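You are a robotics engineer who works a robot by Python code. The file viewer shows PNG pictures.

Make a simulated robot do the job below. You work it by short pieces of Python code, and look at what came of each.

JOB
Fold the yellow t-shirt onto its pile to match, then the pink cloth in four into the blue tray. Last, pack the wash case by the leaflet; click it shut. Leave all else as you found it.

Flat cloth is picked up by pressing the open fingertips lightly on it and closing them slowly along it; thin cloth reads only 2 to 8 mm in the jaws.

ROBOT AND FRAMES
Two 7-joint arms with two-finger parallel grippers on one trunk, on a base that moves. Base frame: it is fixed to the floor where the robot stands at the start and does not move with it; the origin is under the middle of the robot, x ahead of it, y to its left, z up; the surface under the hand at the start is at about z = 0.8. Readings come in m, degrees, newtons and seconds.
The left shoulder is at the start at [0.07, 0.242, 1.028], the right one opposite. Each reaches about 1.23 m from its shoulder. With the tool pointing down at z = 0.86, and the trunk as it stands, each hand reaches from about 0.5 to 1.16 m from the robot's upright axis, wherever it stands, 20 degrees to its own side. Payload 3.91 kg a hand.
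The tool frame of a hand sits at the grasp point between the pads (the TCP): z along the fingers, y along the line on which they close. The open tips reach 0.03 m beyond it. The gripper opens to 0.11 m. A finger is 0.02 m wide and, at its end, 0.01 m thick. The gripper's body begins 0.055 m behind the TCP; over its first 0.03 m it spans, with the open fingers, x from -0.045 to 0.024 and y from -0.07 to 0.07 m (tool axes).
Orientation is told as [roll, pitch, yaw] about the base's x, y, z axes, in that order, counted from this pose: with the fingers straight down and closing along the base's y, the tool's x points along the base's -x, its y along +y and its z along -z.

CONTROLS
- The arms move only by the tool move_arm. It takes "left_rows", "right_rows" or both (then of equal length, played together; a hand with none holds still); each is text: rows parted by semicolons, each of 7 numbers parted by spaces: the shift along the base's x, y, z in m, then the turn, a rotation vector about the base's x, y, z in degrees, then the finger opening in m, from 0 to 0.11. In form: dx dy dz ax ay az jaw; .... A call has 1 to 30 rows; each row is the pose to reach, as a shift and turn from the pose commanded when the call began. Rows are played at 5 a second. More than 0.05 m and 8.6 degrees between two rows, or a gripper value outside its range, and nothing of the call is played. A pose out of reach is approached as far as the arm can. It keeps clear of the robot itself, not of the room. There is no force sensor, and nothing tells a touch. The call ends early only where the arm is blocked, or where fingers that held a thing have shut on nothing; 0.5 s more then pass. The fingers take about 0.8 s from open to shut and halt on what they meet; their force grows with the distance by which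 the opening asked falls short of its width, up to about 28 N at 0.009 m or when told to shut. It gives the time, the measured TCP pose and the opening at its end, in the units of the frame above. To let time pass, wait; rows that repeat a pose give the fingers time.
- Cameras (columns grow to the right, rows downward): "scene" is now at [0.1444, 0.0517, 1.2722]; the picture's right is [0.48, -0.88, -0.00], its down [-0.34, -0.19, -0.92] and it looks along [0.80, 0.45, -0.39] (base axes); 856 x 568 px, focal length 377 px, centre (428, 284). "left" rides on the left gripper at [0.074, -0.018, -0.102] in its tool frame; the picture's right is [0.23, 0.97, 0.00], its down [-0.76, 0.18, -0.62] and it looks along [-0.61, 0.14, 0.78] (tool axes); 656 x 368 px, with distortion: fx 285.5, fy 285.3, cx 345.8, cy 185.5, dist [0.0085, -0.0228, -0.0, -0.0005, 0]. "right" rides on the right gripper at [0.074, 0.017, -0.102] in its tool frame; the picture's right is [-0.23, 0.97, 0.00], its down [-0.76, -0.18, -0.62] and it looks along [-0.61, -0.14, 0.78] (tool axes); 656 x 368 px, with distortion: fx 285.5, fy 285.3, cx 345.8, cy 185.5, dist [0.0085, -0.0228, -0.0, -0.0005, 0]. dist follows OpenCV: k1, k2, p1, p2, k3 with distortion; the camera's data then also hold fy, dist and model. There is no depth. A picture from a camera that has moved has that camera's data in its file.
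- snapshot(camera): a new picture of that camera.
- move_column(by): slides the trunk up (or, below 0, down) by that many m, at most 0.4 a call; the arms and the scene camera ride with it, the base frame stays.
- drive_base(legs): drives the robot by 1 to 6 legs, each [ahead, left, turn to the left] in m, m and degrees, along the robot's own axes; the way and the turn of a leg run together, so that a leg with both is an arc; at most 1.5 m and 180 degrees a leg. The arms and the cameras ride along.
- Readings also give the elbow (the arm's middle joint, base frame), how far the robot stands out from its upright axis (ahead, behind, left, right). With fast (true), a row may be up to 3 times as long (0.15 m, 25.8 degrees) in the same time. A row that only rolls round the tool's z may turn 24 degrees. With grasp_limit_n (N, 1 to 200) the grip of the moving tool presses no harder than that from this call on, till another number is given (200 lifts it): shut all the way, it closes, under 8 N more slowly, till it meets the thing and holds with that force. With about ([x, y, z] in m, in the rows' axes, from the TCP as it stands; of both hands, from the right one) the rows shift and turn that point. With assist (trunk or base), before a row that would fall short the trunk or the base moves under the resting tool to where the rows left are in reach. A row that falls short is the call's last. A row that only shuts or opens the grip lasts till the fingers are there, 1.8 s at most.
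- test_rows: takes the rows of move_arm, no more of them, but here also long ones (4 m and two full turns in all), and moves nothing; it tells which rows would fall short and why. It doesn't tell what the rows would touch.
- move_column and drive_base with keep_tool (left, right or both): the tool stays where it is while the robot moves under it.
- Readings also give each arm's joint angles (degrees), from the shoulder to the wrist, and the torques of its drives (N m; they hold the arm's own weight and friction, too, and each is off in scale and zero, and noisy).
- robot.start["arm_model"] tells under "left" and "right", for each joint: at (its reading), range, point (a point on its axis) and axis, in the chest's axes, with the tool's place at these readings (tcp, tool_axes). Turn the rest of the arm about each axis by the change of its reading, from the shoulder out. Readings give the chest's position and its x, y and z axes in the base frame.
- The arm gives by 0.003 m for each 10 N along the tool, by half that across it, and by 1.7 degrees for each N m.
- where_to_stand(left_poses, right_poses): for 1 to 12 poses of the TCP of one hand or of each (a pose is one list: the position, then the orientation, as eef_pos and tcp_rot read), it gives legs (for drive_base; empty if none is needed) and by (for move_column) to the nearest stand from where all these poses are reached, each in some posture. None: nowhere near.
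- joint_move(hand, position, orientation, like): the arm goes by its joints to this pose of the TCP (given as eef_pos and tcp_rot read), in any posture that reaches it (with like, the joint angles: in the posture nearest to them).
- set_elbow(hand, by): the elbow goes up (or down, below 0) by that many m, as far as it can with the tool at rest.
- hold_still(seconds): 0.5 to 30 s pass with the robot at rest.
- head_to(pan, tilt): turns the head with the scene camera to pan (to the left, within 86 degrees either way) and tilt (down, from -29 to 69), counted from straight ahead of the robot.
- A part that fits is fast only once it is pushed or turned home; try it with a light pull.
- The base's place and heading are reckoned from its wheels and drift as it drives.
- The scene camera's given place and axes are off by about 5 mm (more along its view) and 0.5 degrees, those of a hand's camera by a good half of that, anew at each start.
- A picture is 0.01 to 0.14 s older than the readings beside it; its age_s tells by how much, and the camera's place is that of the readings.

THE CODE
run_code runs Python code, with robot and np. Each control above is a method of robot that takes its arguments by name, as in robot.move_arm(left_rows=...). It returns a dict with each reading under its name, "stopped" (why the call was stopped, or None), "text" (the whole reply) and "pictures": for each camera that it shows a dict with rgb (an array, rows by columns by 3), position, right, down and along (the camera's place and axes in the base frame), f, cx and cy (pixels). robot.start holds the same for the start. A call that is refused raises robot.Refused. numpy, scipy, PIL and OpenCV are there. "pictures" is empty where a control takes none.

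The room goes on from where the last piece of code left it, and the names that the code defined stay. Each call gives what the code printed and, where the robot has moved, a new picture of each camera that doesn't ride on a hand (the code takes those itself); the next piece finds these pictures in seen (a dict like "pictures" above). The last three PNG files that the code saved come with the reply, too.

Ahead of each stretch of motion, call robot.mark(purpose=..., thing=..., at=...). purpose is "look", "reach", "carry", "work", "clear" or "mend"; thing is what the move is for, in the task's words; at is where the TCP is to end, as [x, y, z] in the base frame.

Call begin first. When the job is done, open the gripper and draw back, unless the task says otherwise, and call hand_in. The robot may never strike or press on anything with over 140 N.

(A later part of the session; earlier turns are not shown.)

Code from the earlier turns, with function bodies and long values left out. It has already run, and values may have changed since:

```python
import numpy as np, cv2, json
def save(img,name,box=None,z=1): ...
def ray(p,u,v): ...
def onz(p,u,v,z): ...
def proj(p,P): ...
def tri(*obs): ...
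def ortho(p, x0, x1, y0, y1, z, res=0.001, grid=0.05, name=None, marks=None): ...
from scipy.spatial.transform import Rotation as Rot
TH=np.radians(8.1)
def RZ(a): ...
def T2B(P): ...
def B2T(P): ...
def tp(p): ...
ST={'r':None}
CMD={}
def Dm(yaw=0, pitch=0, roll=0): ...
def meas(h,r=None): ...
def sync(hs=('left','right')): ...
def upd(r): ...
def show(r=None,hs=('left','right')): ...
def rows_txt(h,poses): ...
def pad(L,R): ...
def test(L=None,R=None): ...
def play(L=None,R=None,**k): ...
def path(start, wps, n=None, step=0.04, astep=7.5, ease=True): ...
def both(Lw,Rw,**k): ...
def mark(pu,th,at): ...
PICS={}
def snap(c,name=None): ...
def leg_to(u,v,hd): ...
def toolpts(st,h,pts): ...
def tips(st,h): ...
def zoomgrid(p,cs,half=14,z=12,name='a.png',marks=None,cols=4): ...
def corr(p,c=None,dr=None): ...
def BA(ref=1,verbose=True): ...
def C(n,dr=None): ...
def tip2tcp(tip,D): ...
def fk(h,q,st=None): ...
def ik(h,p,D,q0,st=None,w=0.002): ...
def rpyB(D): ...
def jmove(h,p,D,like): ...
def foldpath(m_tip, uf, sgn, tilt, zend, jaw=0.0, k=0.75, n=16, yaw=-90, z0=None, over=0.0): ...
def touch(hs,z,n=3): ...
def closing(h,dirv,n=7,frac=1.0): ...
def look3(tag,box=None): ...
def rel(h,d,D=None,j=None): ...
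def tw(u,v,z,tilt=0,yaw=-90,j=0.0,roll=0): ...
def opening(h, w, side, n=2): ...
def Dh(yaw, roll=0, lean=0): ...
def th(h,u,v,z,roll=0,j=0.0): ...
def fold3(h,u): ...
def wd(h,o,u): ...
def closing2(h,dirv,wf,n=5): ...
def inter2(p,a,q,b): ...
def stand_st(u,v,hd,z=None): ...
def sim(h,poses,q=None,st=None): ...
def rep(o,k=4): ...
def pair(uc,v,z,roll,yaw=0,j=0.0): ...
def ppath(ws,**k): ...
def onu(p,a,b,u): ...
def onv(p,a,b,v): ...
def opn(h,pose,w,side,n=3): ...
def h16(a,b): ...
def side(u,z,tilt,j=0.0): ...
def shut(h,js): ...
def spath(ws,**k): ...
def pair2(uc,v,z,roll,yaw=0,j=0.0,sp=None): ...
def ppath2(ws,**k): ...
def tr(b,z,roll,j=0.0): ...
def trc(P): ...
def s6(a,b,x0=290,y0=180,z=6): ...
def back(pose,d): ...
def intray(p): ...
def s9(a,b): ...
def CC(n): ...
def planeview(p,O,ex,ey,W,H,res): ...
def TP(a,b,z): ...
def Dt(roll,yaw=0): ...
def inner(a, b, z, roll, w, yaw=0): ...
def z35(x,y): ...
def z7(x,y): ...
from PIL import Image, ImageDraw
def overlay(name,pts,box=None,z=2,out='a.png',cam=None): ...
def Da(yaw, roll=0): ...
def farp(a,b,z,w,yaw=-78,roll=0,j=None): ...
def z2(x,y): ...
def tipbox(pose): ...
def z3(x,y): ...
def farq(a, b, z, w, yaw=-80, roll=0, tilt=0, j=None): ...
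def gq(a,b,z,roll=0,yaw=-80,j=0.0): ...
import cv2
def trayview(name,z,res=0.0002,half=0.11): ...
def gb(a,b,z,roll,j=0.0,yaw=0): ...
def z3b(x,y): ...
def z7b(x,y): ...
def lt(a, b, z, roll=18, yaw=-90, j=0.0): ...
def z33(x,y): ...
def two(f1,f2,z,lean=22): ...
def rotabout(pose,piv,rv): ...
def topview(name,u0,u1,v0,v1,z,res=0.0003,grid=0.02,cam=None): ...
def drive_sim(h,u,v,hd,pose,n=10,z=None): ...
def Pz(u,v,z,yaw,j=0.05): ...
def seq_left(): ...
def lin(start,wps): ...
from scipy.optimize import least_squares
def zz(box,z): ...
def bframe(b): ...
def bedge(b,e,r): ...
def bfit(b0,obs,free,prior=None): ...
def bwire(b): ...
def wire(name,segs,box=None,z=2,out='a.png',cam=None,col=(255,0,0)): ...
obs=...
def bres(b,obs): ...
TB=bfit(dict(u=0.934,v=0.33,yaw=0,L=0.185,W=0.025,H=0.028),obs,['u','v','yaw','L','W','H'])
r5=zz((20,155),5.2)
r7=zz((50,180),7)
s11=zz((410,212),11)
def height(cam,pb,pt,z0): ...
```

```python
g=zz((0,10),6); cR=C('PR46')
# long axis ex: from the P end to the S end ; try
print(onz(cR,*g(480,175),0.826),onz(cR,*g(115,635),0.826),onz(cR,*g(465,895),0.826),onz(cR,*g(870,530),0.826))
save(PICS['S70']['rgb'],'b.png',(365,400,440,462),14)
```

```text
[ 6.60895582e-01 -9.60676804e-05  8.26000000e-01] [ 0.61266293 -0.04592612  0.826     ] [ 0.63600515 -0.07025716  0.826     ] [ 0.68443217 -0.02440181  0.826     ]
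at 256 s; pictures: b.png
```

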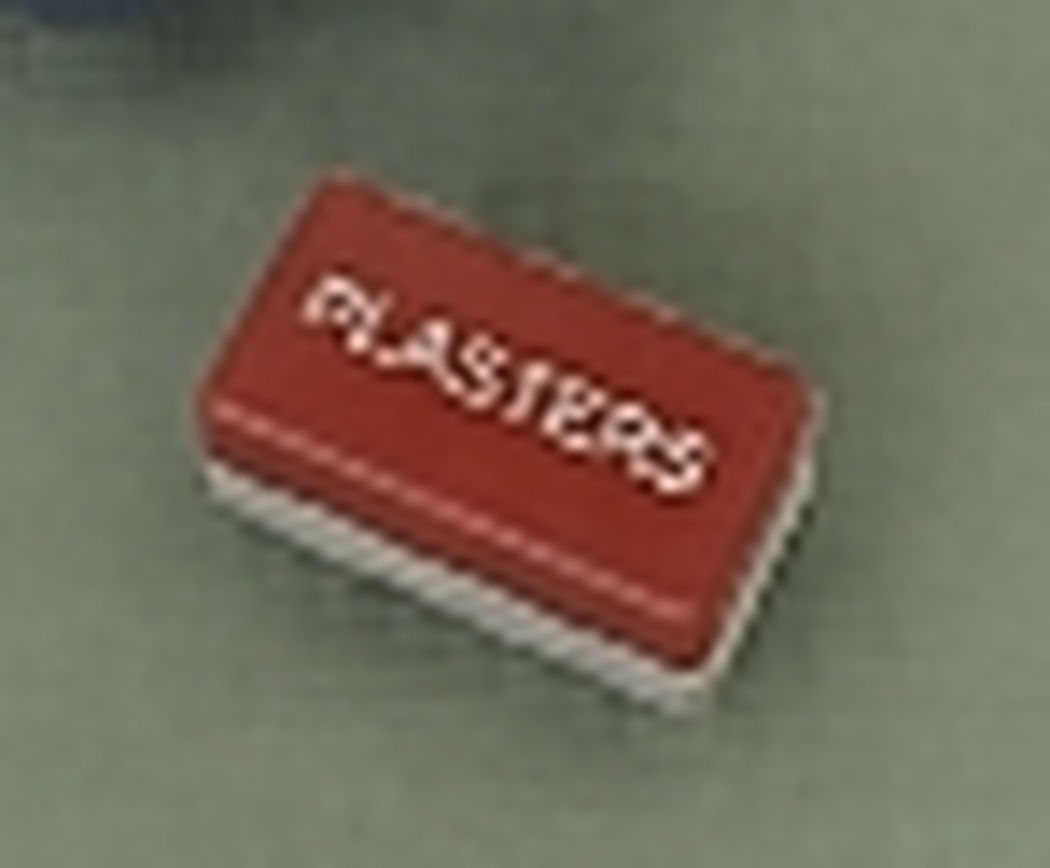

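```python
L=path(CMD['left'],[Pz(0.925,0.317,0.935,-89.7,0.046),Pz(0.939,0.321,0.885,-89.7,0.042)],n=8)
R=path(CMD['right'],[(np.array([0.72,-0.01,0.935]),Dh(-60,5,0),0.045),Pz(0.648,-0.035,0.90,-136.5,0.058)])
print(len(L),len(R)); rep(sim('right',R))
if test(L,R):
    mark('reach','toothbrush (left), plasters (right)',L[-1][0]); play(L,R)
show()
look3('71')
```

```text
8 25
Traceback (most recent call last):
  File "code42", line 18, in sim
    q,e=ik(h,np.array(p)+[-0.006,0,0.006],D,q,st); out.append((q,e,fk(h,q,st)[2][3]))
        ~~^^^^^^^^^^^^^^^^^^^^^^^^^^^^^^^^^^^^^^^
  File "code16", line 19, in ik
    s_=least_squares(f,q0,bounds=(rg[:,0],rg[:,1])); return s_.x,np.abs(s_.fun[:6]).max()
  File "code16", line 18, in f
    a,b,_=fk(h,q,st); return np.r_[(a-p)*100,(b*D.inv()).as_rotvec()*20,(q-q0)*w]
          ~~^^^^^^^^
  File "code16", line 11, in fk
    A=TB.T@np.array(st['chest axes']).T; o=B2T(st['chest position'])
      ^^^^
AttributeError: 'dict' object has no attribute 'T'
at 256 s; pictures: none, as the robot has not moved
```

```python
TOOTH=TB; TB=Rot.from_euler('z',TH,degrees=True).as_matrix()
print(B2T(ST['r']['left_eef_pos']), meas('left')[0], CMD['left'][0], RZ.as_matrix() if hasattr(RZ,'as_matrix') else RZ)
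import types,builtins
used=set()
def names(co):
    out=set(co.co_names)
    for c in co.co_consts:
        if hasattr(c,'co_code'): out|=names(c)
    return out
for k,f in list(globals().items()):
    if isinstance(f,types.FunctionType) and f.__code__.co_filename.startswith('code'):
        for n in names(f.__code__):
            if n in globals() and not callable(globals()[n]) and not isinstance(globals()[n],types.ModuleType): used.add((n,type(globals()[n]).__name__,k))
d={}
for n,t,k in used: d.setdefault((n,t),[]).append(k)
for k,v in sorted(d.items()): print(k,v)
rep(sim('right',R))
```

```text
[0.82753873 0.41995941 0.9748    ] [0.82753873 0.41995941 0.9748    ] [0.87771487 0.30133512 0.9748    ] <function RZ at 0x7f9220383c40>
('AM', 'dict') ['ik', 'fk']
('CAL', 'dict') ['corr', 'BA']
('CMD', 'dict') ['rel', 'rows_txt', 'closing', 'shut', 'both', 'sync', 'jmove', 'touch', 'show', 'closing2', 'play', 'opening']
('DR', 'dict') ['CC']
('LE', 'int') ['pair2']
('LOG', 'list') ['upd']
('OBS', 'dict') ['BA']
('PICS', 'dict') ['C', 'topview', 'look3', 'overlay', 'CC', 'snap', 'wire', 'f', 'BA', 'trayview']
('PLANE', 'dict') ['BA']
('R0M', 'ndarray') ['opn', 'back', 'farq', 'gb', 'gq', 'tip2tcp', 'farp', 'toolpts', 'lt', 'tipbox', 'two', 'opening', 'inner', 'fk']
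('SCR', 'dict') ['BA']
('SP', 'float') ['pair']
('SP2', 'float') ['pair2']
('ST', 'dict') ['fk', 'stand_st', 'drive_sim', 'show', 'snap', 'upd', 'sim', 'leg_to', 'meas']
('STAND', 'dict') ['BA']
('STIP', 'list') ['BA']
('TB', 'ndarray') ['fk', 'T2B', 'meas', 'B2T', 'rpyB']
('TC', 'ndarray') ['intray', 'TP', 'trayview', 'tr', 'trc']
('TH', 'float64') ['drive_sim', 'leg_to', 'stand_st']
('TIP', 'list') ['BA']
('TY', 'float') ['Dt', 'tr', 'trc', 'two', 'intray', 'TP', 'Da', 'trayview']
('ZT', 'float') ['bframe', 'foldpath']
('gL', 'ndarray') ['side']
('gR', 'ndarray') ['side']
('items', 'list') ['snap', 'upd', 'bfit', 'BA']
('r_', 'tuple') ['BA', 'path', 'ik']
('robot', 'Robot') ['play', 'mark', 'test', 'jmove', 'snap']
('x', 'tuple') ['BA', 'bfit', 'ik']
   [  97.   22. -111.  117.  -97.   87. -102.] 0.0 [ 0.688 -0.394  1.279]
   [  96.   24. -109.  120.  -95.   87.  -85.] 0.0 [ 0.676 -0.414  1.273]
   [  95.   28. -108.  124.  -95.   85.  -60.] 0.0 [ 0.656 -0.445  1.26 ]
   [  93.   33. -106.  130.  -97.   82.  -27.] 0.0 [ 0.63  -0.479  1.243]
   [  90.   36. -105.  133.  -99.   82.    5.] 0.0 [ 0.611 -0.5    1.222]
   [  88.   38. -105.  136. -102.   81.   28.] 0.0 [ 0.595 -0.515  1.201]
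   [  85.   40. -104.  137. -105.   81.   44.] 0.0 [ 0.583 -0.524  1.184]
   [  85.   40. -104.  137. -105.   81.   44.] 0.0 [ 0.583 -0.524  1.184]
at 256 s; pictures: none, as the robot has not moved
```

```python
print(TH); TB=Rot.from_euler('z',TH).as_matrix()
print(meas('left')[0],CMD['left'][0],meas('right')[0],CMD['right'][0]); show()
rep(sim('right',R))
```

```text
0.1413716694115407
[0.87771487 0.30133512 0.9748    ] [0.87771487 0.30133512 0.9748    ] [0.80533109 0.01346216 0.9238    ] [0.80533109 0.01346216 0.9238    ]
t 256.0 stopped None base [0.2011, 0.1284, -11.7] chest [0.2119, 0.1319, 1.2268]
left p [0.8777 0.3013 0.9748] err mm [-0. -0. -0.] rpy [ -0.1  -0.1 -89.8] dang 0.0 jaw 0.0604
   q [111.9, 78.9, -121.1, 130.4, 86.5, -79.8, -19.2] tq [33.91, -20.21, 19.21, 0.51, 0.24, -0.22, 0.0] elbow [0.669 0.751 1.26 ]
right p [0.8053 0.0135 0.9238] err mm [-0.  0. -0.] rpy [-17.7   0.    8.4] dang 0.0 jaw 0.0277
   q [96.2, 10.2, -109.1, 112.9, -96.8, 88.0, -105.3] tq [42.71, 0.35, 14.52, 1.52, 0.03, 0.17, 0.05] elbow [ 0.684 -0.393  1.273]
   [  96.   11. -109.  113.  -96.   88. -102.] 0.0 [ 0.685 -0.396  1.272]
   [  95.   13. -107.  116.  -95.   88.  -85.] 0.0 [ 0.674 -0.416  1.265]
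   [  94.   17. -105.  121.  -94.   86.  -60.] 0.0 [ 0.656 -0.447  1.251]
   [  91.   21. -104.  126.  -97.   83.  -27.] 0.0 [ 0.633 -0.482  1.232]
   [  89.   24. -103.  130.  -99.   83.    5.] 0.0 [ 0.615 -0.503  1.209]
   [  86.   26. -103.  133. -102.   83.   29.] 0.0 [ 0.6   -0.518  1.185]
   [  84.   28. -102.  134. -105.   83.   44.] 0.0 [ 0.588 -0.528  1.166]
   [  84.   28. -102.  134. -105.   83.   44.] 0.0 [ 0.588 -0.528  1.166]
at 256 s; pictures: none, as the robot has not moved
```

```python
print([np.round(onz(C('S70'),*q,0.0),3) for q in [(560,462),(590,505),(630,562)]])
if test(L,R):
    mark('reach','toothbrush (left), plasters (right)',L[-1][0]); play(L,R)
show()
look3('71')
```

```text
[array([ 0.698, -0.66 ,  0.   ]), array([ 0.538, -0.666,  0.   ]), array([ 0.359, -0.673,  0.   ])]
test: every row is in reach
t 262.1 stopped None base [0.2009, 0.1284, -11.7] chest [0.2112, 0.13, 1.2266]
left p [0.9394 0.3215 0.8851] err mm [0.4 0.5 0.1] rpy [  0.1   0.  -89.8] dang 0.1 jaw 0.0433
   q [103.6, 75.6, -123.0, 120.3, 82.2, -71.1, -24.9] tq [38.65, -13.35, 20.06, 1.92, 0.43, -0.08, -0.12] elbow [0.696 0.732 1.247]
right p [ 0.6483 -0.0348  0.8998] err mm [ 0.3  0.2 -0.2] rpy [-1.000e-01 -1.000e-01 -1.365e+02] dang 0.1 jaw 0.0578
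   q [83.5, 27.9, -102.4, 134.3, -105.3, 83.1, 44.6] tq [37.68, 1.42, 13.68, 4.85, 0.13, 0.08, -0.15] elbow [ 0.586 -0.528  1.164]
at 262 s; pictures: scene, a.png
```

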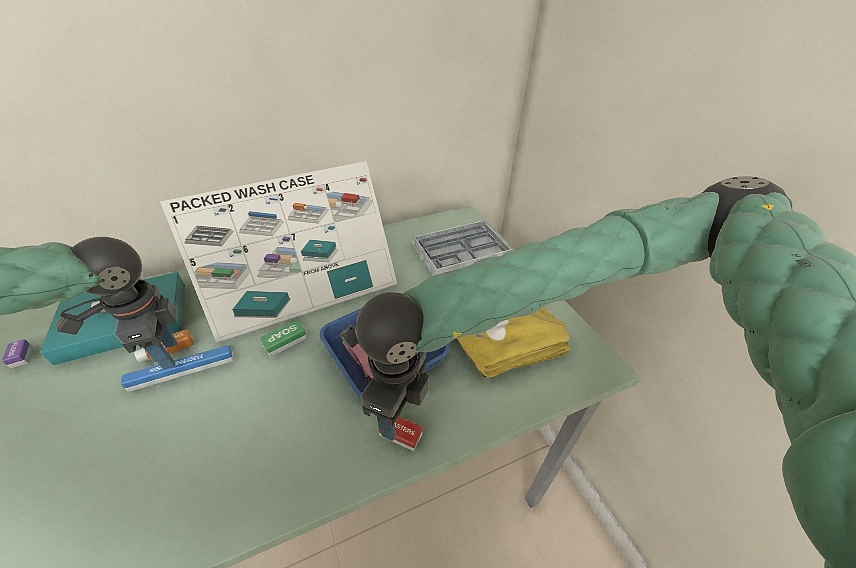

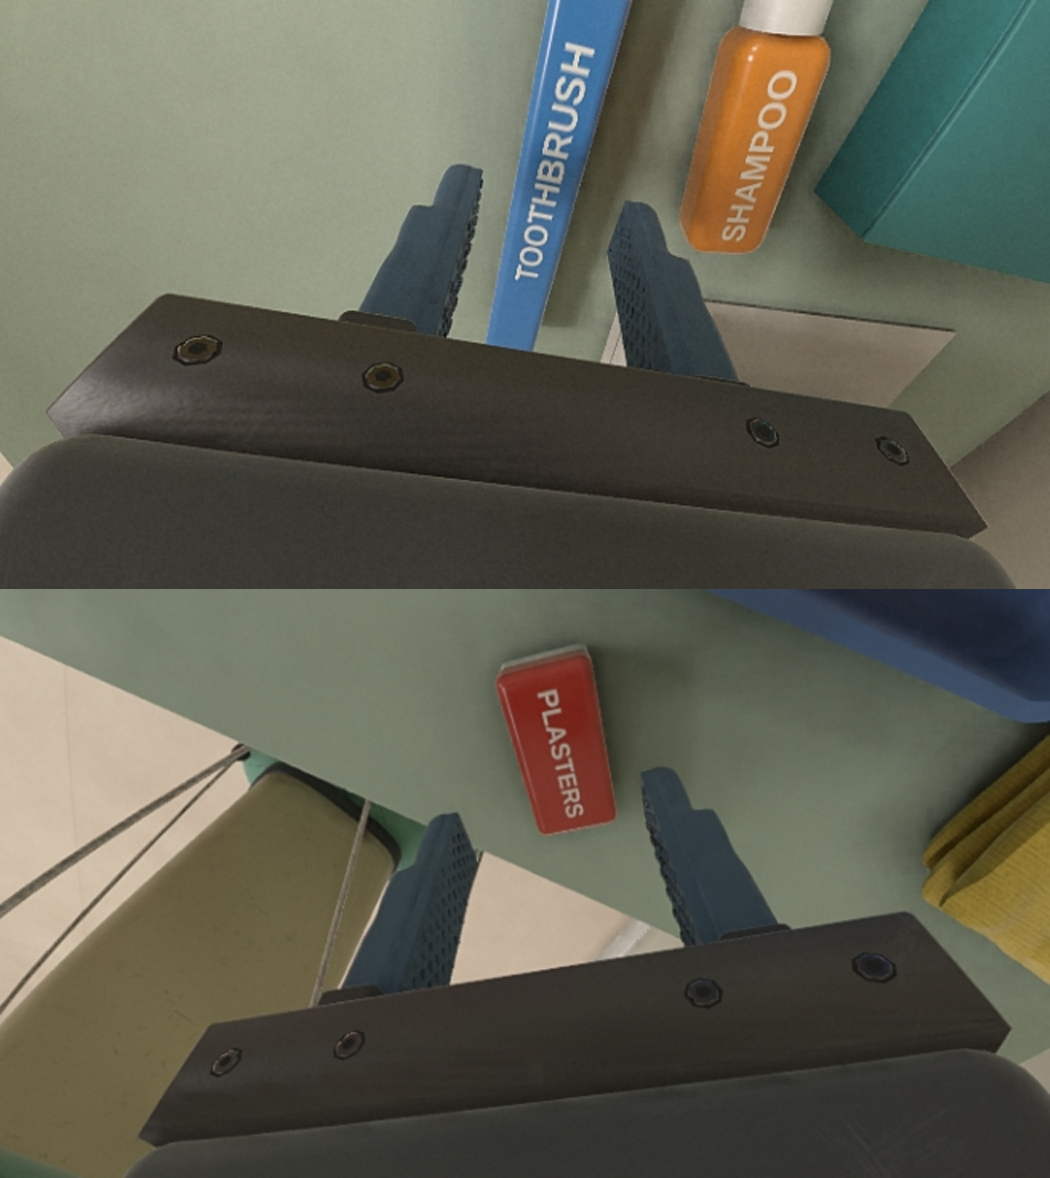

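```python
save(PICS['PL71']['rgb'],'a.png',(290,0,430,225),5)
save(PICS['PL43']['rgb'],'b.png',(350,0,490,170),6.5)
save(PICS['PL70']['rgb'],'c.png',(350,0,490,170),6.5)
```

```text
at 262 s; pictures: a.png, b.png, c.png
```

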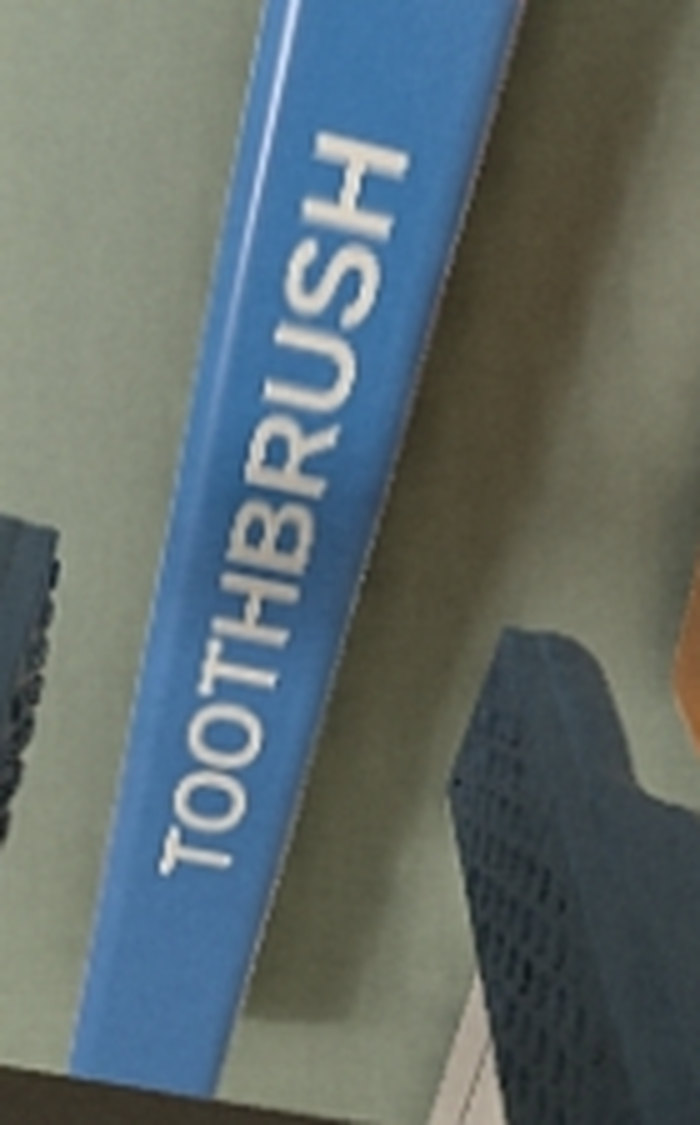

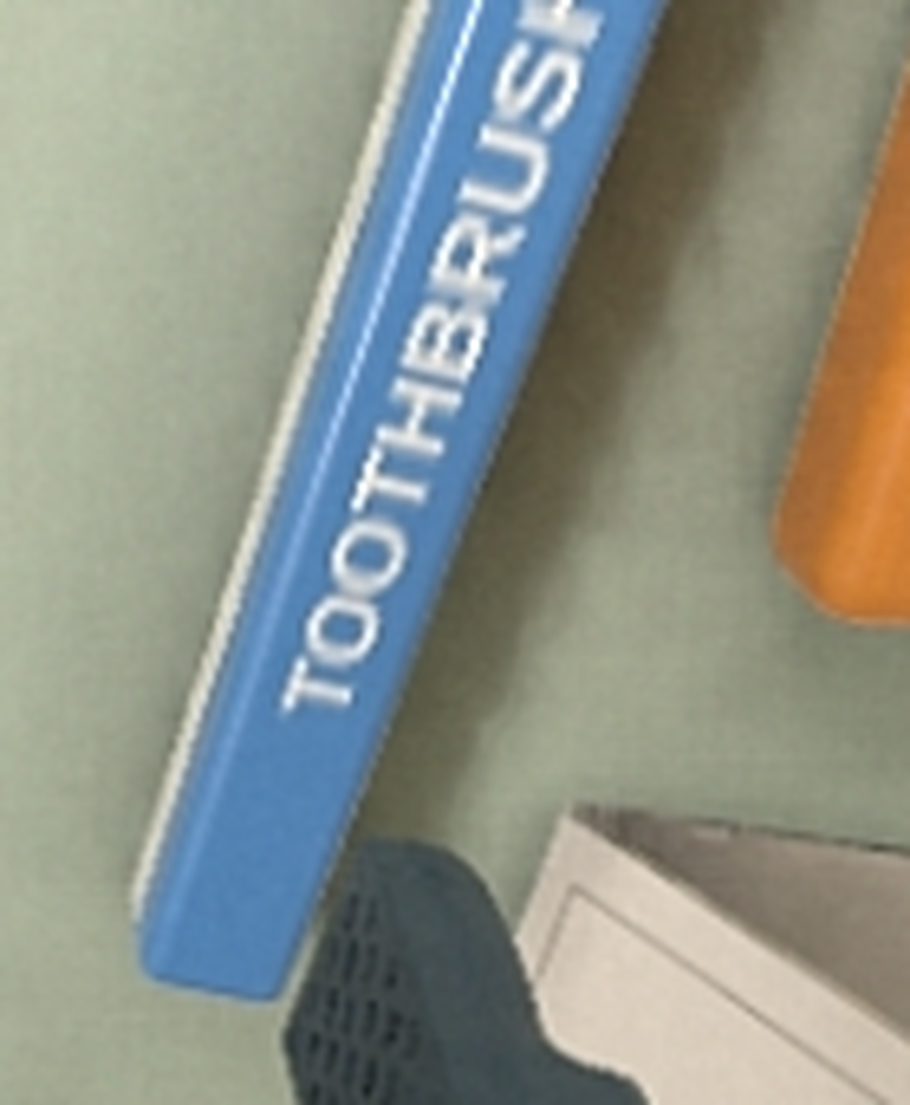

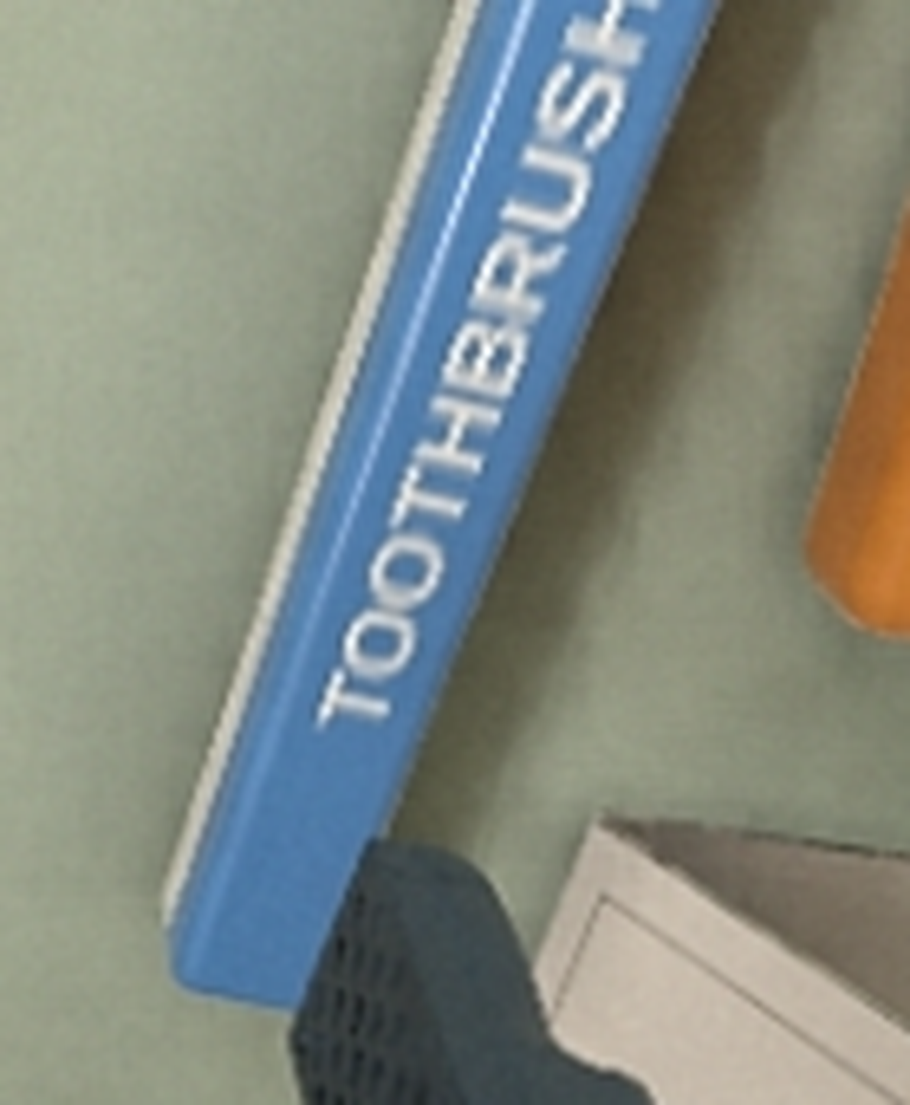

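```python
a5=zz((290,0),5); c65=zz((350,0),6.5); c71=C('PL71'); c70=C('PL70')
for nm,a,b in [('T foot',(230,864),(386,714)),('O1',(210,806),(380,647)),('O2',(226,735),(407,572)),('T2 foot',(276,681),(466,516)),('H foot',(390,230),(640,53))]:
    print(nm,tri((c71,*a5(*a)),(c70,*c65(*b))))
for z in (0.826,0.828):
    print(z,[np.round(onz(c71,*a5(*q),z),4) for q in [(163,877),(318,130),(410,155),(232,866)]])
obs+=[(c71,a5(264,0),(0,-1,1),0.003),(c71,a5(70,1068),(0,-1,1),0.003),(c71,a5(526,0),(0,1,1),0.003),(c71,a5(218,1090),(0,1,1),0.003)]
TOOTH=bfit(TOOTH,obs,['u','v','yaw','L','W','H'])
```

```text
T foot (array([0.9434085 , 0.27840377, 0.82984241]), [0.0, 0.0])
O1 (array([0.9387846 , 0.28763323, 0.83079809]), [0.0, 0.0])
O2 (array([0.93878154, 0.2978998 , 0.8297967 ]), [0.0001, 0.0001])
T2 foot (array([0.94331812, 0.30679828, 0.83005163]), [0.0002, 0.0002])
H foot (array([0.94237998, 0.35977496, 0.83116629]), [0.0003, 0.0003])
0.826 [array([0.9353, 0.2714, 0.826 ]), array([0.9337, 0.3657, 0.826 ]), array([0.9432, 0.3657, 0.826 ]), array([0.9443, 0.2754, 0.826 ])]
0.828 [array([0.9351, 0.2728, 0.828 ]), array([0.9336, 0.366 , 0.828 ]), array([0.943, 0.366, 0.828]), array([0.944 , 0.2768, 0.828 ])]
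{'u': 0.939, 'v': 0.3207, 'yaw': 0.528, 'L': 0.1905, 'W': 0.0239, 'H': 0.0259} 
 sd {'u': 0.0004, 'v': 0.0029, 'yaw': 0.205, 'L': 0.0067, 'W': 0.0008, 'H': 0.003} 
 res [ 0.  -0.   0.1  0.4  0.   0.  -0.6 -0.8  0.5 -0.6 -0.   0.9 -0.   0.3
 -0.3]
at 262 s; pictures: none, as the robot has not moved
```

```python
gp=Pz(0.9388,0.3205,0.848,-89.5,0.042)
L=path(CMD['left'],[gp],n=4)
if test(L,None):
    mark('reach','toothbrush',gp[0]); play(L,None)
    play([(gp[0],gp[1],0.0)],None,grasp_limit_n=10)
show(hs=('left',))
snap('left','PL72'); save(PICS['PL72']['rgb'],'a.png',None,2)
```

```text
test: every row is in reach
t 265.3 stopped None base [0.2009, 0.1284, -11.7] chest [0.2113, 0.13, 1.2266]
left p [0.9389 0.3211 0.848 ] err mm [ 0.1  0.6 -0. ] rpy [ -0.1  -0.1 -89.4] dang 0.2 jaw 0.0236
   q [100.0, 74.4, -123.3, 118.9, 80.1, -67.8, -23.8] tq [38.63, -9.25, 20.2, 2.59, 0.39, -0.06, 0.0] elbow [0.705 0.725 1.238]
at 265 s; pictures: scene, a.png
```

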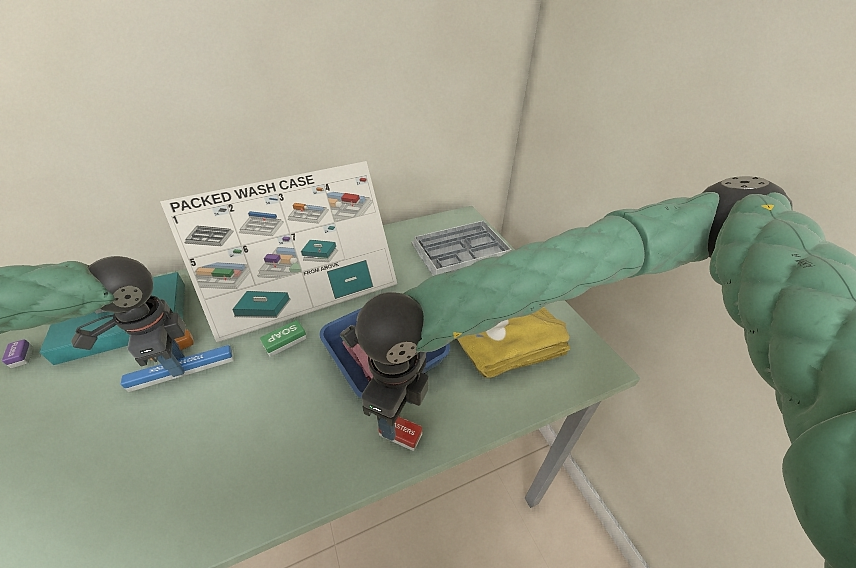

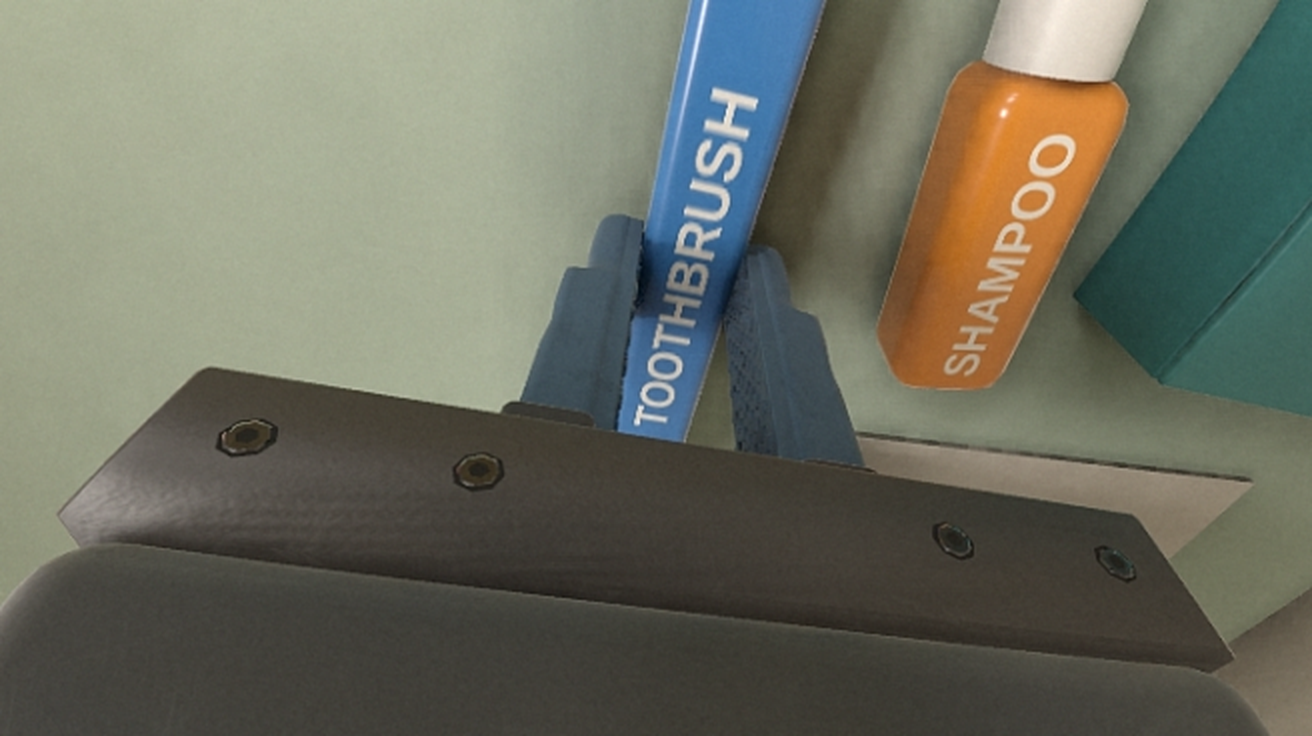

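```python
L=path(CMD['left'],[Pz(0.936,0.315,0.885,-89.5,0),Pz(0.925,0.22,0.935,-90,0),Pz(0.93,-0.10,0.945,-90,0),Pz(0.99,-0.29,0.945,-90,0),Pz(1.085,-0.345,0.925,-90,0)])
print(len(L)); rep(sim('left',L))
if test(L,None):
    mark('carry','toothbrush to the long back pocket',(1.135,-0.37,0.855)); play(L,None)
show(hs=('left',))
snap('left','PL73'); save(PICS['PL73']['rgb'],'a.png',None,2)
snap('scene','S73')
```

```text
24
   [ 101.   75. -123.  120.   82.  -70.  -24.] 0.0 [0.702 0.727 1.242]
   [ 105.   70. -120.  123.   86.  -74.  -18.] 0.0 [0.736 0.697 1.265]
   [ 103.   54. -116.  119.   89.  -73.   -7.] 0.0 [0.827 0.581 1.287]
   [ 100.   35. -112.  108.   93.  -72.    1.] 0.0 [0.894 0.408 1.292]
   [  96.   17. -108.   88.   97.  -74.   -2.] 0.0 [0.903 0.243 1.275]
   [  93.    7. -107.   68.   99.  -76.  -11.] 0.0 [0.887 0.151 1.249]
   [  90.    2. -106.   52.  101.  -78.  -21.] 0.0 [0.869 0.098 1.221]
test: every row is in reach
t 271.3 stopped None base [0.201, 0.1284, -11.7] chest [0.214, 0.1237, 1.2262]
left p [ 1.0855 -0.3452  0.9247] err mm [ 0.5 -0.2 -0.3] rpy [  0.    0.  -89.8] dang 0.2 jaw 0.0236
   q [91.3, 2.4, -106.8, 53.6, 100.8, -76.9, -20.0] tq [89.0, -0.57, 15.77, -3.25, 0.48, -0.08, 0.05] elbow [0.871 0.106 1.228]
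at 271 s; pictures: scene, a.png
```

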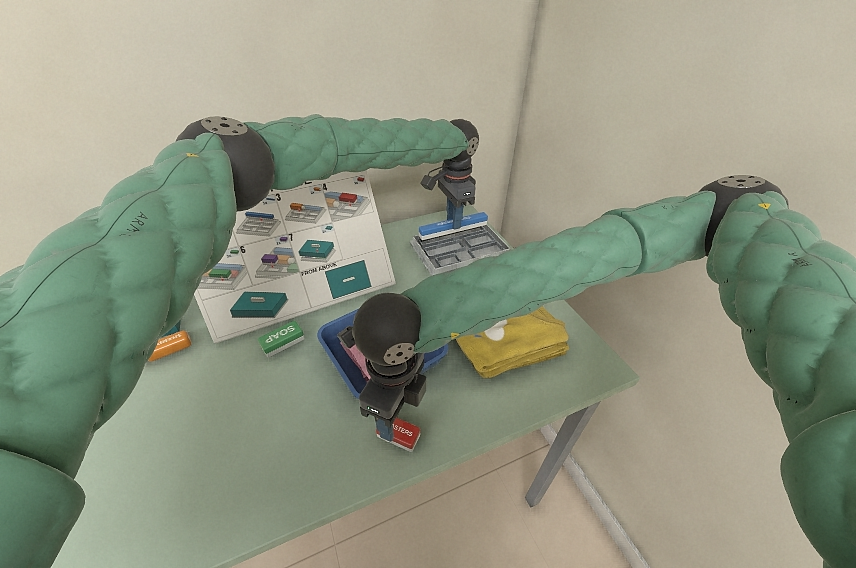

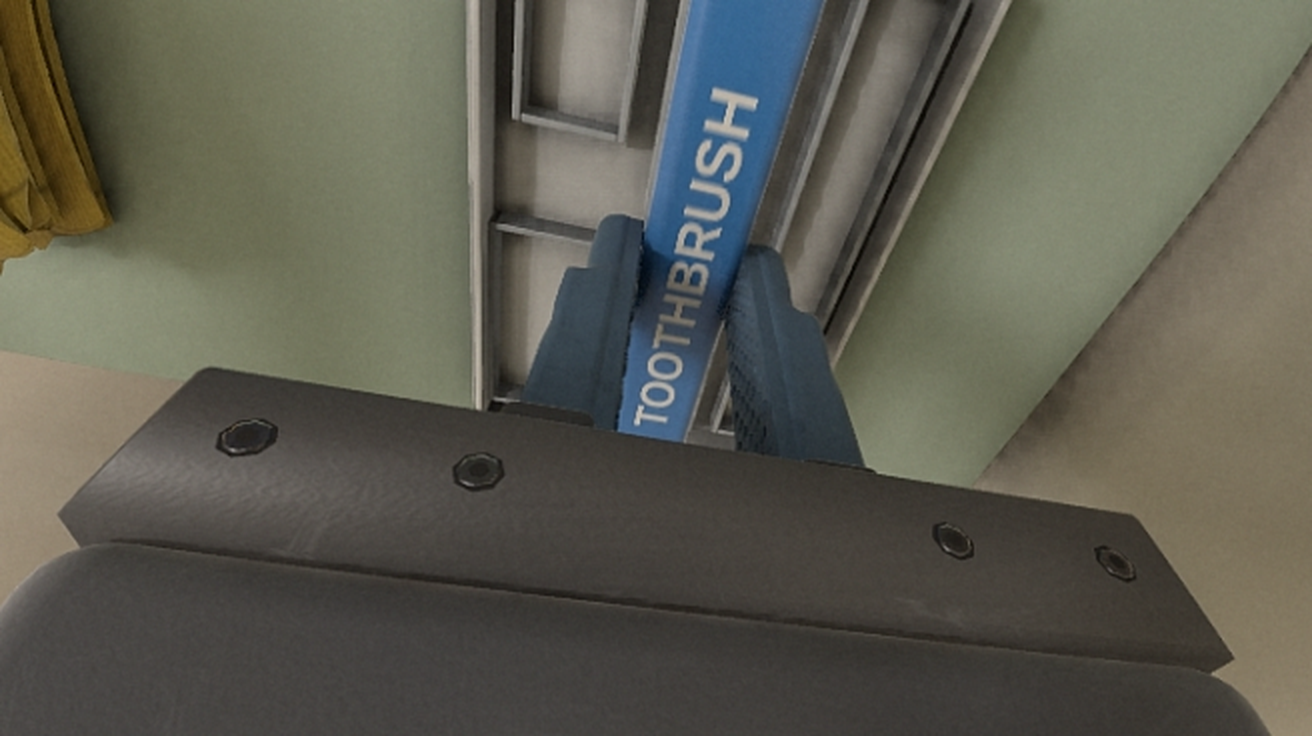

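```python
save(PICS['PL73']['rgb'],'a.png',(225,0,375,230),5.4)
save(PICS['PL73']['rgb'],'b.png',(335,0,520,230),5.4)
im=cv2.resize(PICS['PR66']['rgb'][160:275,50:275],None,fx=5.6,fy=5.6,interpolation=cv2.INTER_CUBIC); Image.fromarray(np.clip(im.astype(float)*1.5-20,0,255).astype(np.uint8)).save('c.png')
```

```text
at 271 s; pictures: a.png, b.png, c.png
```

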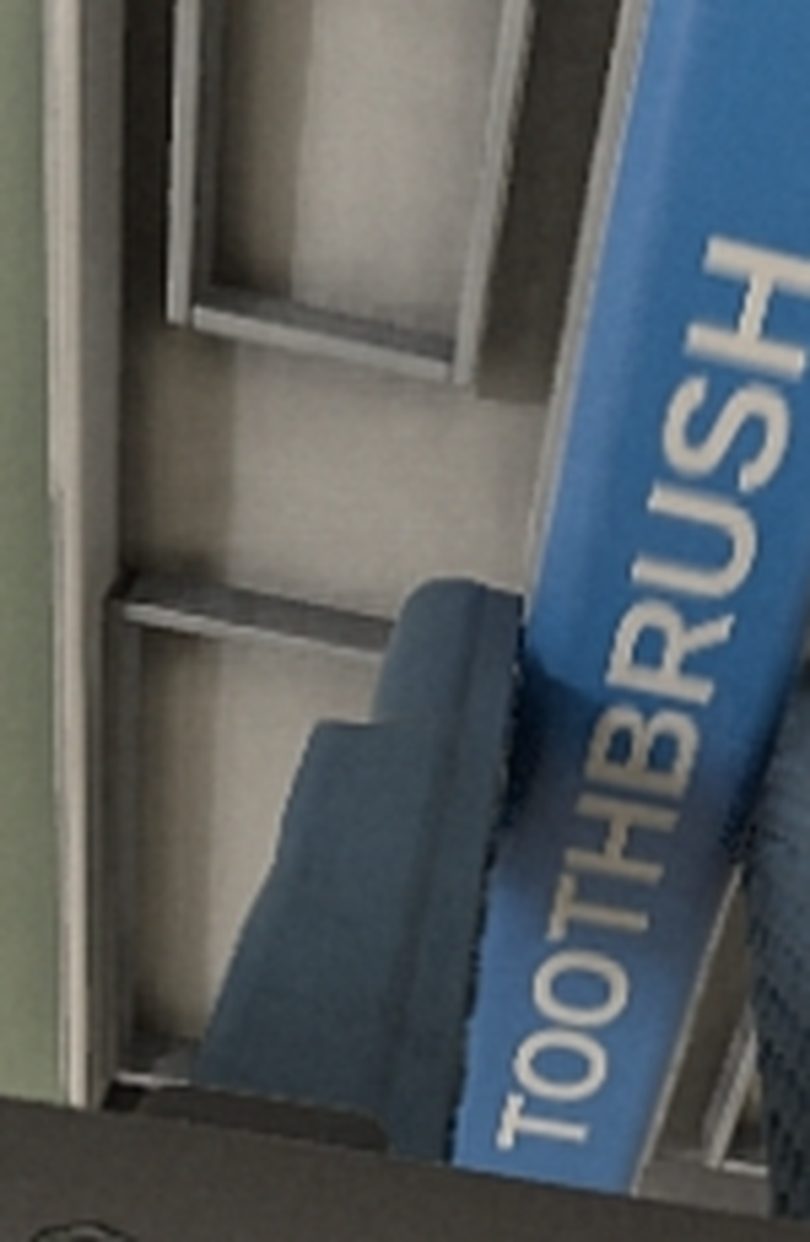

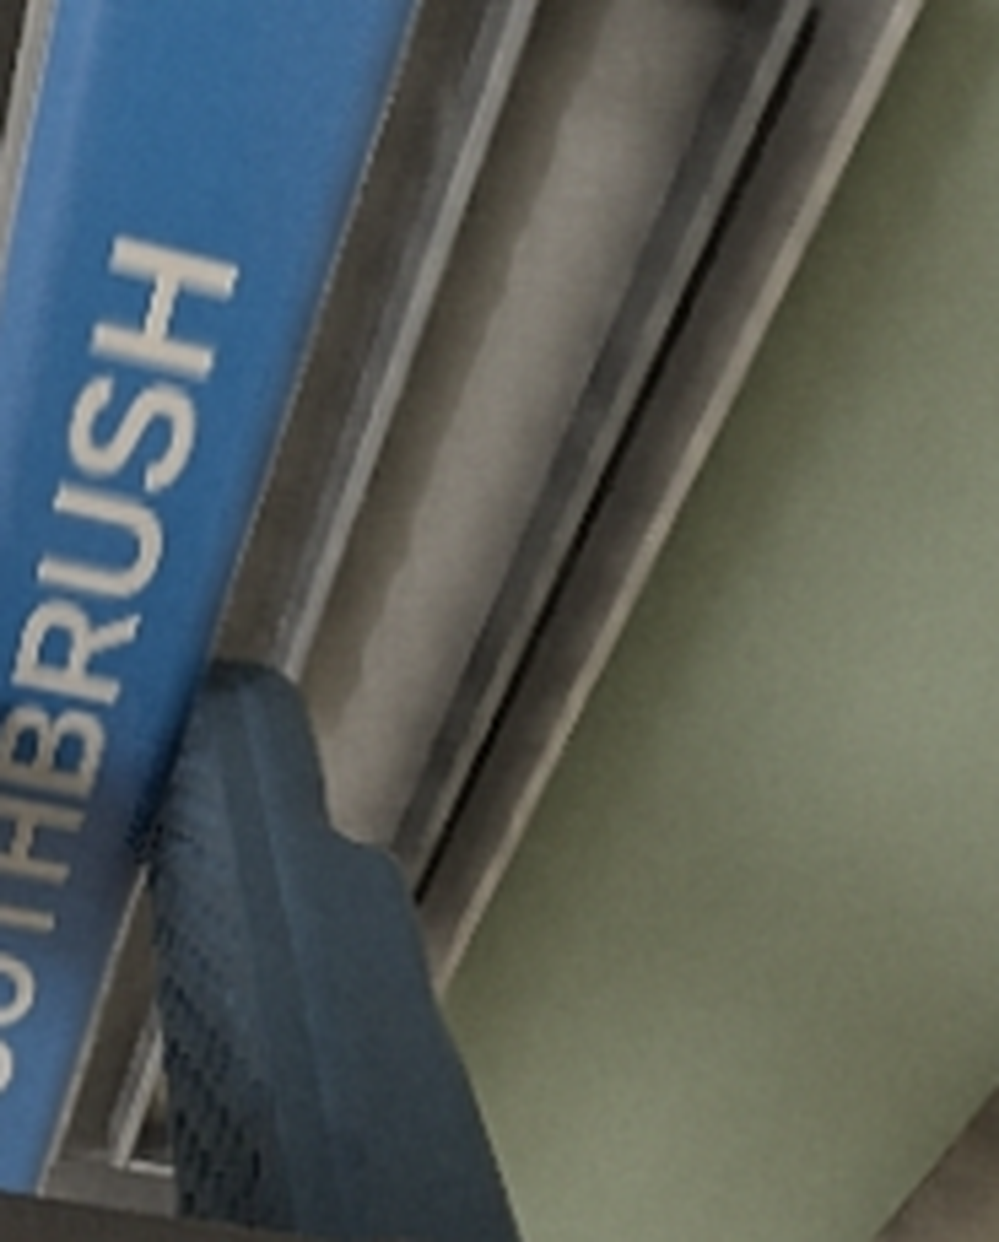

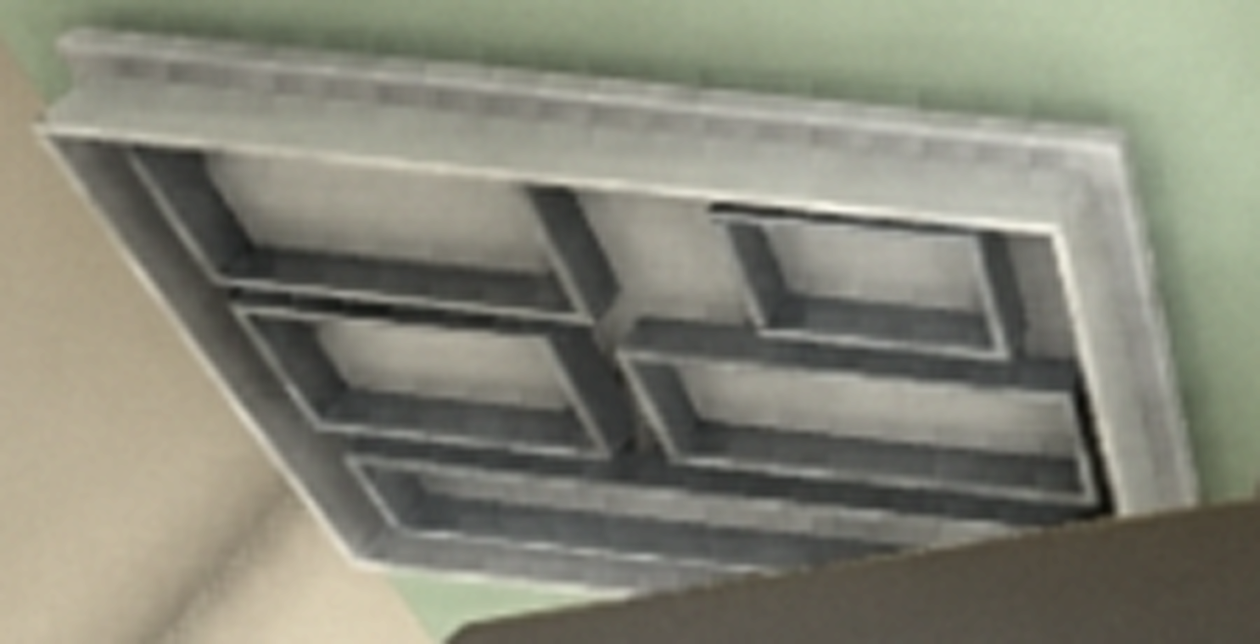

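```python
CM=dict(u=1.086,v=-0.372,yaw=0.0,zr=0.825,zp=0.8205,hu=0.076,hv=0.110,du=0,dv=0,dy=0,
 tbN=0.034,tbF=0.063,tbL=0.097,tbR=-0.097,shN=-0.019,shF=0.019,shL=0.1,shR=-0.004,plN=-0.019,plF=0.022,plL=-0.022,plR=-0.097,
 soN=-0.071,soF=-0.027,soL=-0.008,soR=-0.097,flN=-0.068,flF=-0.032,flL=0.088,flR=0.033)
def cpt(m,x,y,z,old=False):
    a=np.radians(m['yaw']+(m['dy'] if old else 0)); c,s=np.cos(a),np.sin(a)
    return np.array([m['u']+(m['du'] if old else 0)+x*c-y*s,m['v']+(m['dv'] if old else 0)+x*s+y*c,z])
def cbox(m,k):
    if k=='rim': return -m['hu'],m['hu'],m['hv'],-m['hv'],m['zr']
    return m[k+'N'],m[k+'F'],m[k+'L'],m[k+'R'],m['zp']
def cline(m,k,e,old=False):
    N,F,Lf,Rt,z=cbox(m,k)
    a,b={'N':((N,Lf),(N,Rt)),'F':((F,Lf),(F,Rt)),'L':((N,Lf),(F,Lf)),'R':((N,Rt),(F,Rt))}[e]
    return cpt(m,*a,z,old),cpt(m,*b,z,old)
def cwire(m,old=False): return [cline(m,k,e,old) for k in ('rim','tb','sh','pl','so','fl') for e in 'NFLR']
COBS=[]
def cadd(name,zf,items,old=False,wt=1.0):
    cam=C(name)
    for k,es,x,y in items:
        d=np.array(ray(cam,*zf(x,y))).ravel(); d/=np.linalg.norm(d)
        for e in es: COBS.append((name,np.array(cam['position']),d,k,e,old,cam['f']*wt))
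def cres(m,O=None):
    out=[]
    for name,o,d,k,e,old,f in (O or COBS):
        A,B=cline(m,k,e,old); ed=B-A; n=np.cross(d,ed); n/=np.linalg.norm(n)
        t=abs((m['zp']-o[2])/d[2]); out.append((o-A)@n/t*f)
    return np.array(out)
def cfit(m,free=None,O=None,pri=True):
    free=free or list(m.keys())
    def f(x):
        mm=dict(m,**dict(zip(free,x))); r=list(cres(mm,O))
        if pri: r+=[mm['du']/0.006,mm['dv']/0.006,mm['dy']/1.0,(mm['tbL']+mm['tbR'])/0.01]
        return np.array(r)
    s=least_squares(f,[m[k] for k in free],x_scale=[1 if k in('yaw','dy') else 0.002 for k in free],loss='soft_l1',f_scale=0.7)
    mm=dict(m,**dict(zip(free,s.x))); sd=np.sqrt(np.diag(np.linalg.pinv(s.jac.T@s.jac)))*0.4
    print({k:(round(float(mm[k]),4),round(float(e),4)) for k,e in zip(free,sd)}); r=cres(mm,O); print('rms',r.std().round(2),[((O or COBS)[i][0],(O or COBS)[i][3],(O or COBS)[i][4],round(r[i],1)) for i in np.where(abs(r)>0.9)[0]]); return mm
cadd('PR66',zz((50,160),5.6),[('rim','NR',42,128),('rim','NL',1058,230),('rim','FR',357,565),('rim','L',1120,505),('rim','F',620,592),('so','FR',220,281),('so','FL',590,320),('so','R',130,152),('so','L',530,192),
 ('pl','NR',238,308),('pl','NL',548,336),('pl','FR',322,427),('pl','FL',608,455),('fl','NR',722,217),('fl','FR',760,330),('fl','FL',1004,355),('fl','L',982,240),('sh','NR',620,354),('sh','FR',672,459),('sh','NL',1068,395),('sh','FL',1094,499),('tb','NR',350,458),('tb','FR',398,530),('tb','F',770,572)],True)
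cadd('PR58',r5,[('rim','NR',35,142),('rim','NL',1040,272),('rim','FR',357,567),('so','FR',218,293),('so','FL',578,347),('pl','NR',237,318),('pl','FR',320,433),('pl','FL',603,472),('fl','FR',752,360),('fl','FL',993,388),('sh','NR',613,377),('sh','FR',667,476),('sh','FL',1082,526),('tb','NR',350,467),('tb','FR',392,538)],True)
cadd('PR56',r7,[('rim','NR',55,158),('rim','NL',950,413),('rim','FR',478,598),('so','FL',578,408),('fl','FL',972,516),('sh','FR',712,552),('pl','NR',300,346),('pl','FL',655,540),('tb','NR',445,495)],True)
cadd('PL73',zz((225,0),5.4),[('rim','N',68,5),('rim','N',68,500),('rim','N',78,1095),('fl','N',188,5),('fl','N',178,300),('fl','R',215,322),('fl','R',440,369),('fl','F',516,10),('fl','F',465,360),('so','L',140,611),('so','L',370,660),('so','R',150,1080),('so','N',115,640),('sh','N',634,10),('sh','N',545,500),('tb','N',740,1060),('tb','N',716,1150),('tb','R',745,1167)])
cadd('PL73',zz((335,0),5.4),[('tb','N',524,10),('tb','N',297,660),('tb','F',790,15),('tb','F',420,860),('rim','F',905,10),('rim','F',450,985)])
CM=cfit(CM)
wire('PL73',cwire(CM),(225,0,520,230),4.2,'a.png'); wire('S73',cwire(CM),(410,200,522,285),11,'b.png')
```

```text
{'u': (1.0899, 0.0003), 'v': (-0.3727, 0.0007), 'yaw': (0.5459, 0.1057), 'zr': (0.8258, 0.0004), 'zp': (0.8199, 0.0004), 'hu': (0.077, 0.0003), 'hv': (0.11, 0.0004), 'du': (-0.0049, 0.0006), 'dv': (0.0013, 0.0005), 'dy': (-0.2227, 0.1586), 'tbN': (0.0367, 0.0004), 'tbF': (0.067, 0.0004), 'tbL': (0.0978, 0.0041), 'tbR': (-0.0978, 0.0008), 'shN': (-0.0163, 0.0003), 'shF': (0.021, 0.0007), 'shL': (0.1002, 0.0007), 'shR': (-0.0065, 0.0007), 'plN': (-0.0189, 0.0008), 'plF': (0.0237, 0.0008), 'plL': (-0.0233, 0.0008), 'plR': (-0.099, 0.0009), 'soN': (-0.0727, 0.0005), 'soF': (-0.0268, 0.0007), 'soL': (-0.0101, 0.0007), 'soR':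 (-0.0997, 0.0008), 'flN': (-0.0654, 0.0003), 'flF': (-0.0294, 0.0003), 'flL': (0.0882, 0.0007), 'flR': (0.032, 0.0007)}
rms 0.34 [('PR66', 'fl', 'L', np.float64(-0.9)), ('PL73', 'tb', 'N', np.float64(1.6)), ('PL73', 'rim', 'F', np.float64(-1.4))]
at 271 s; pictures: a.png, b.png
```

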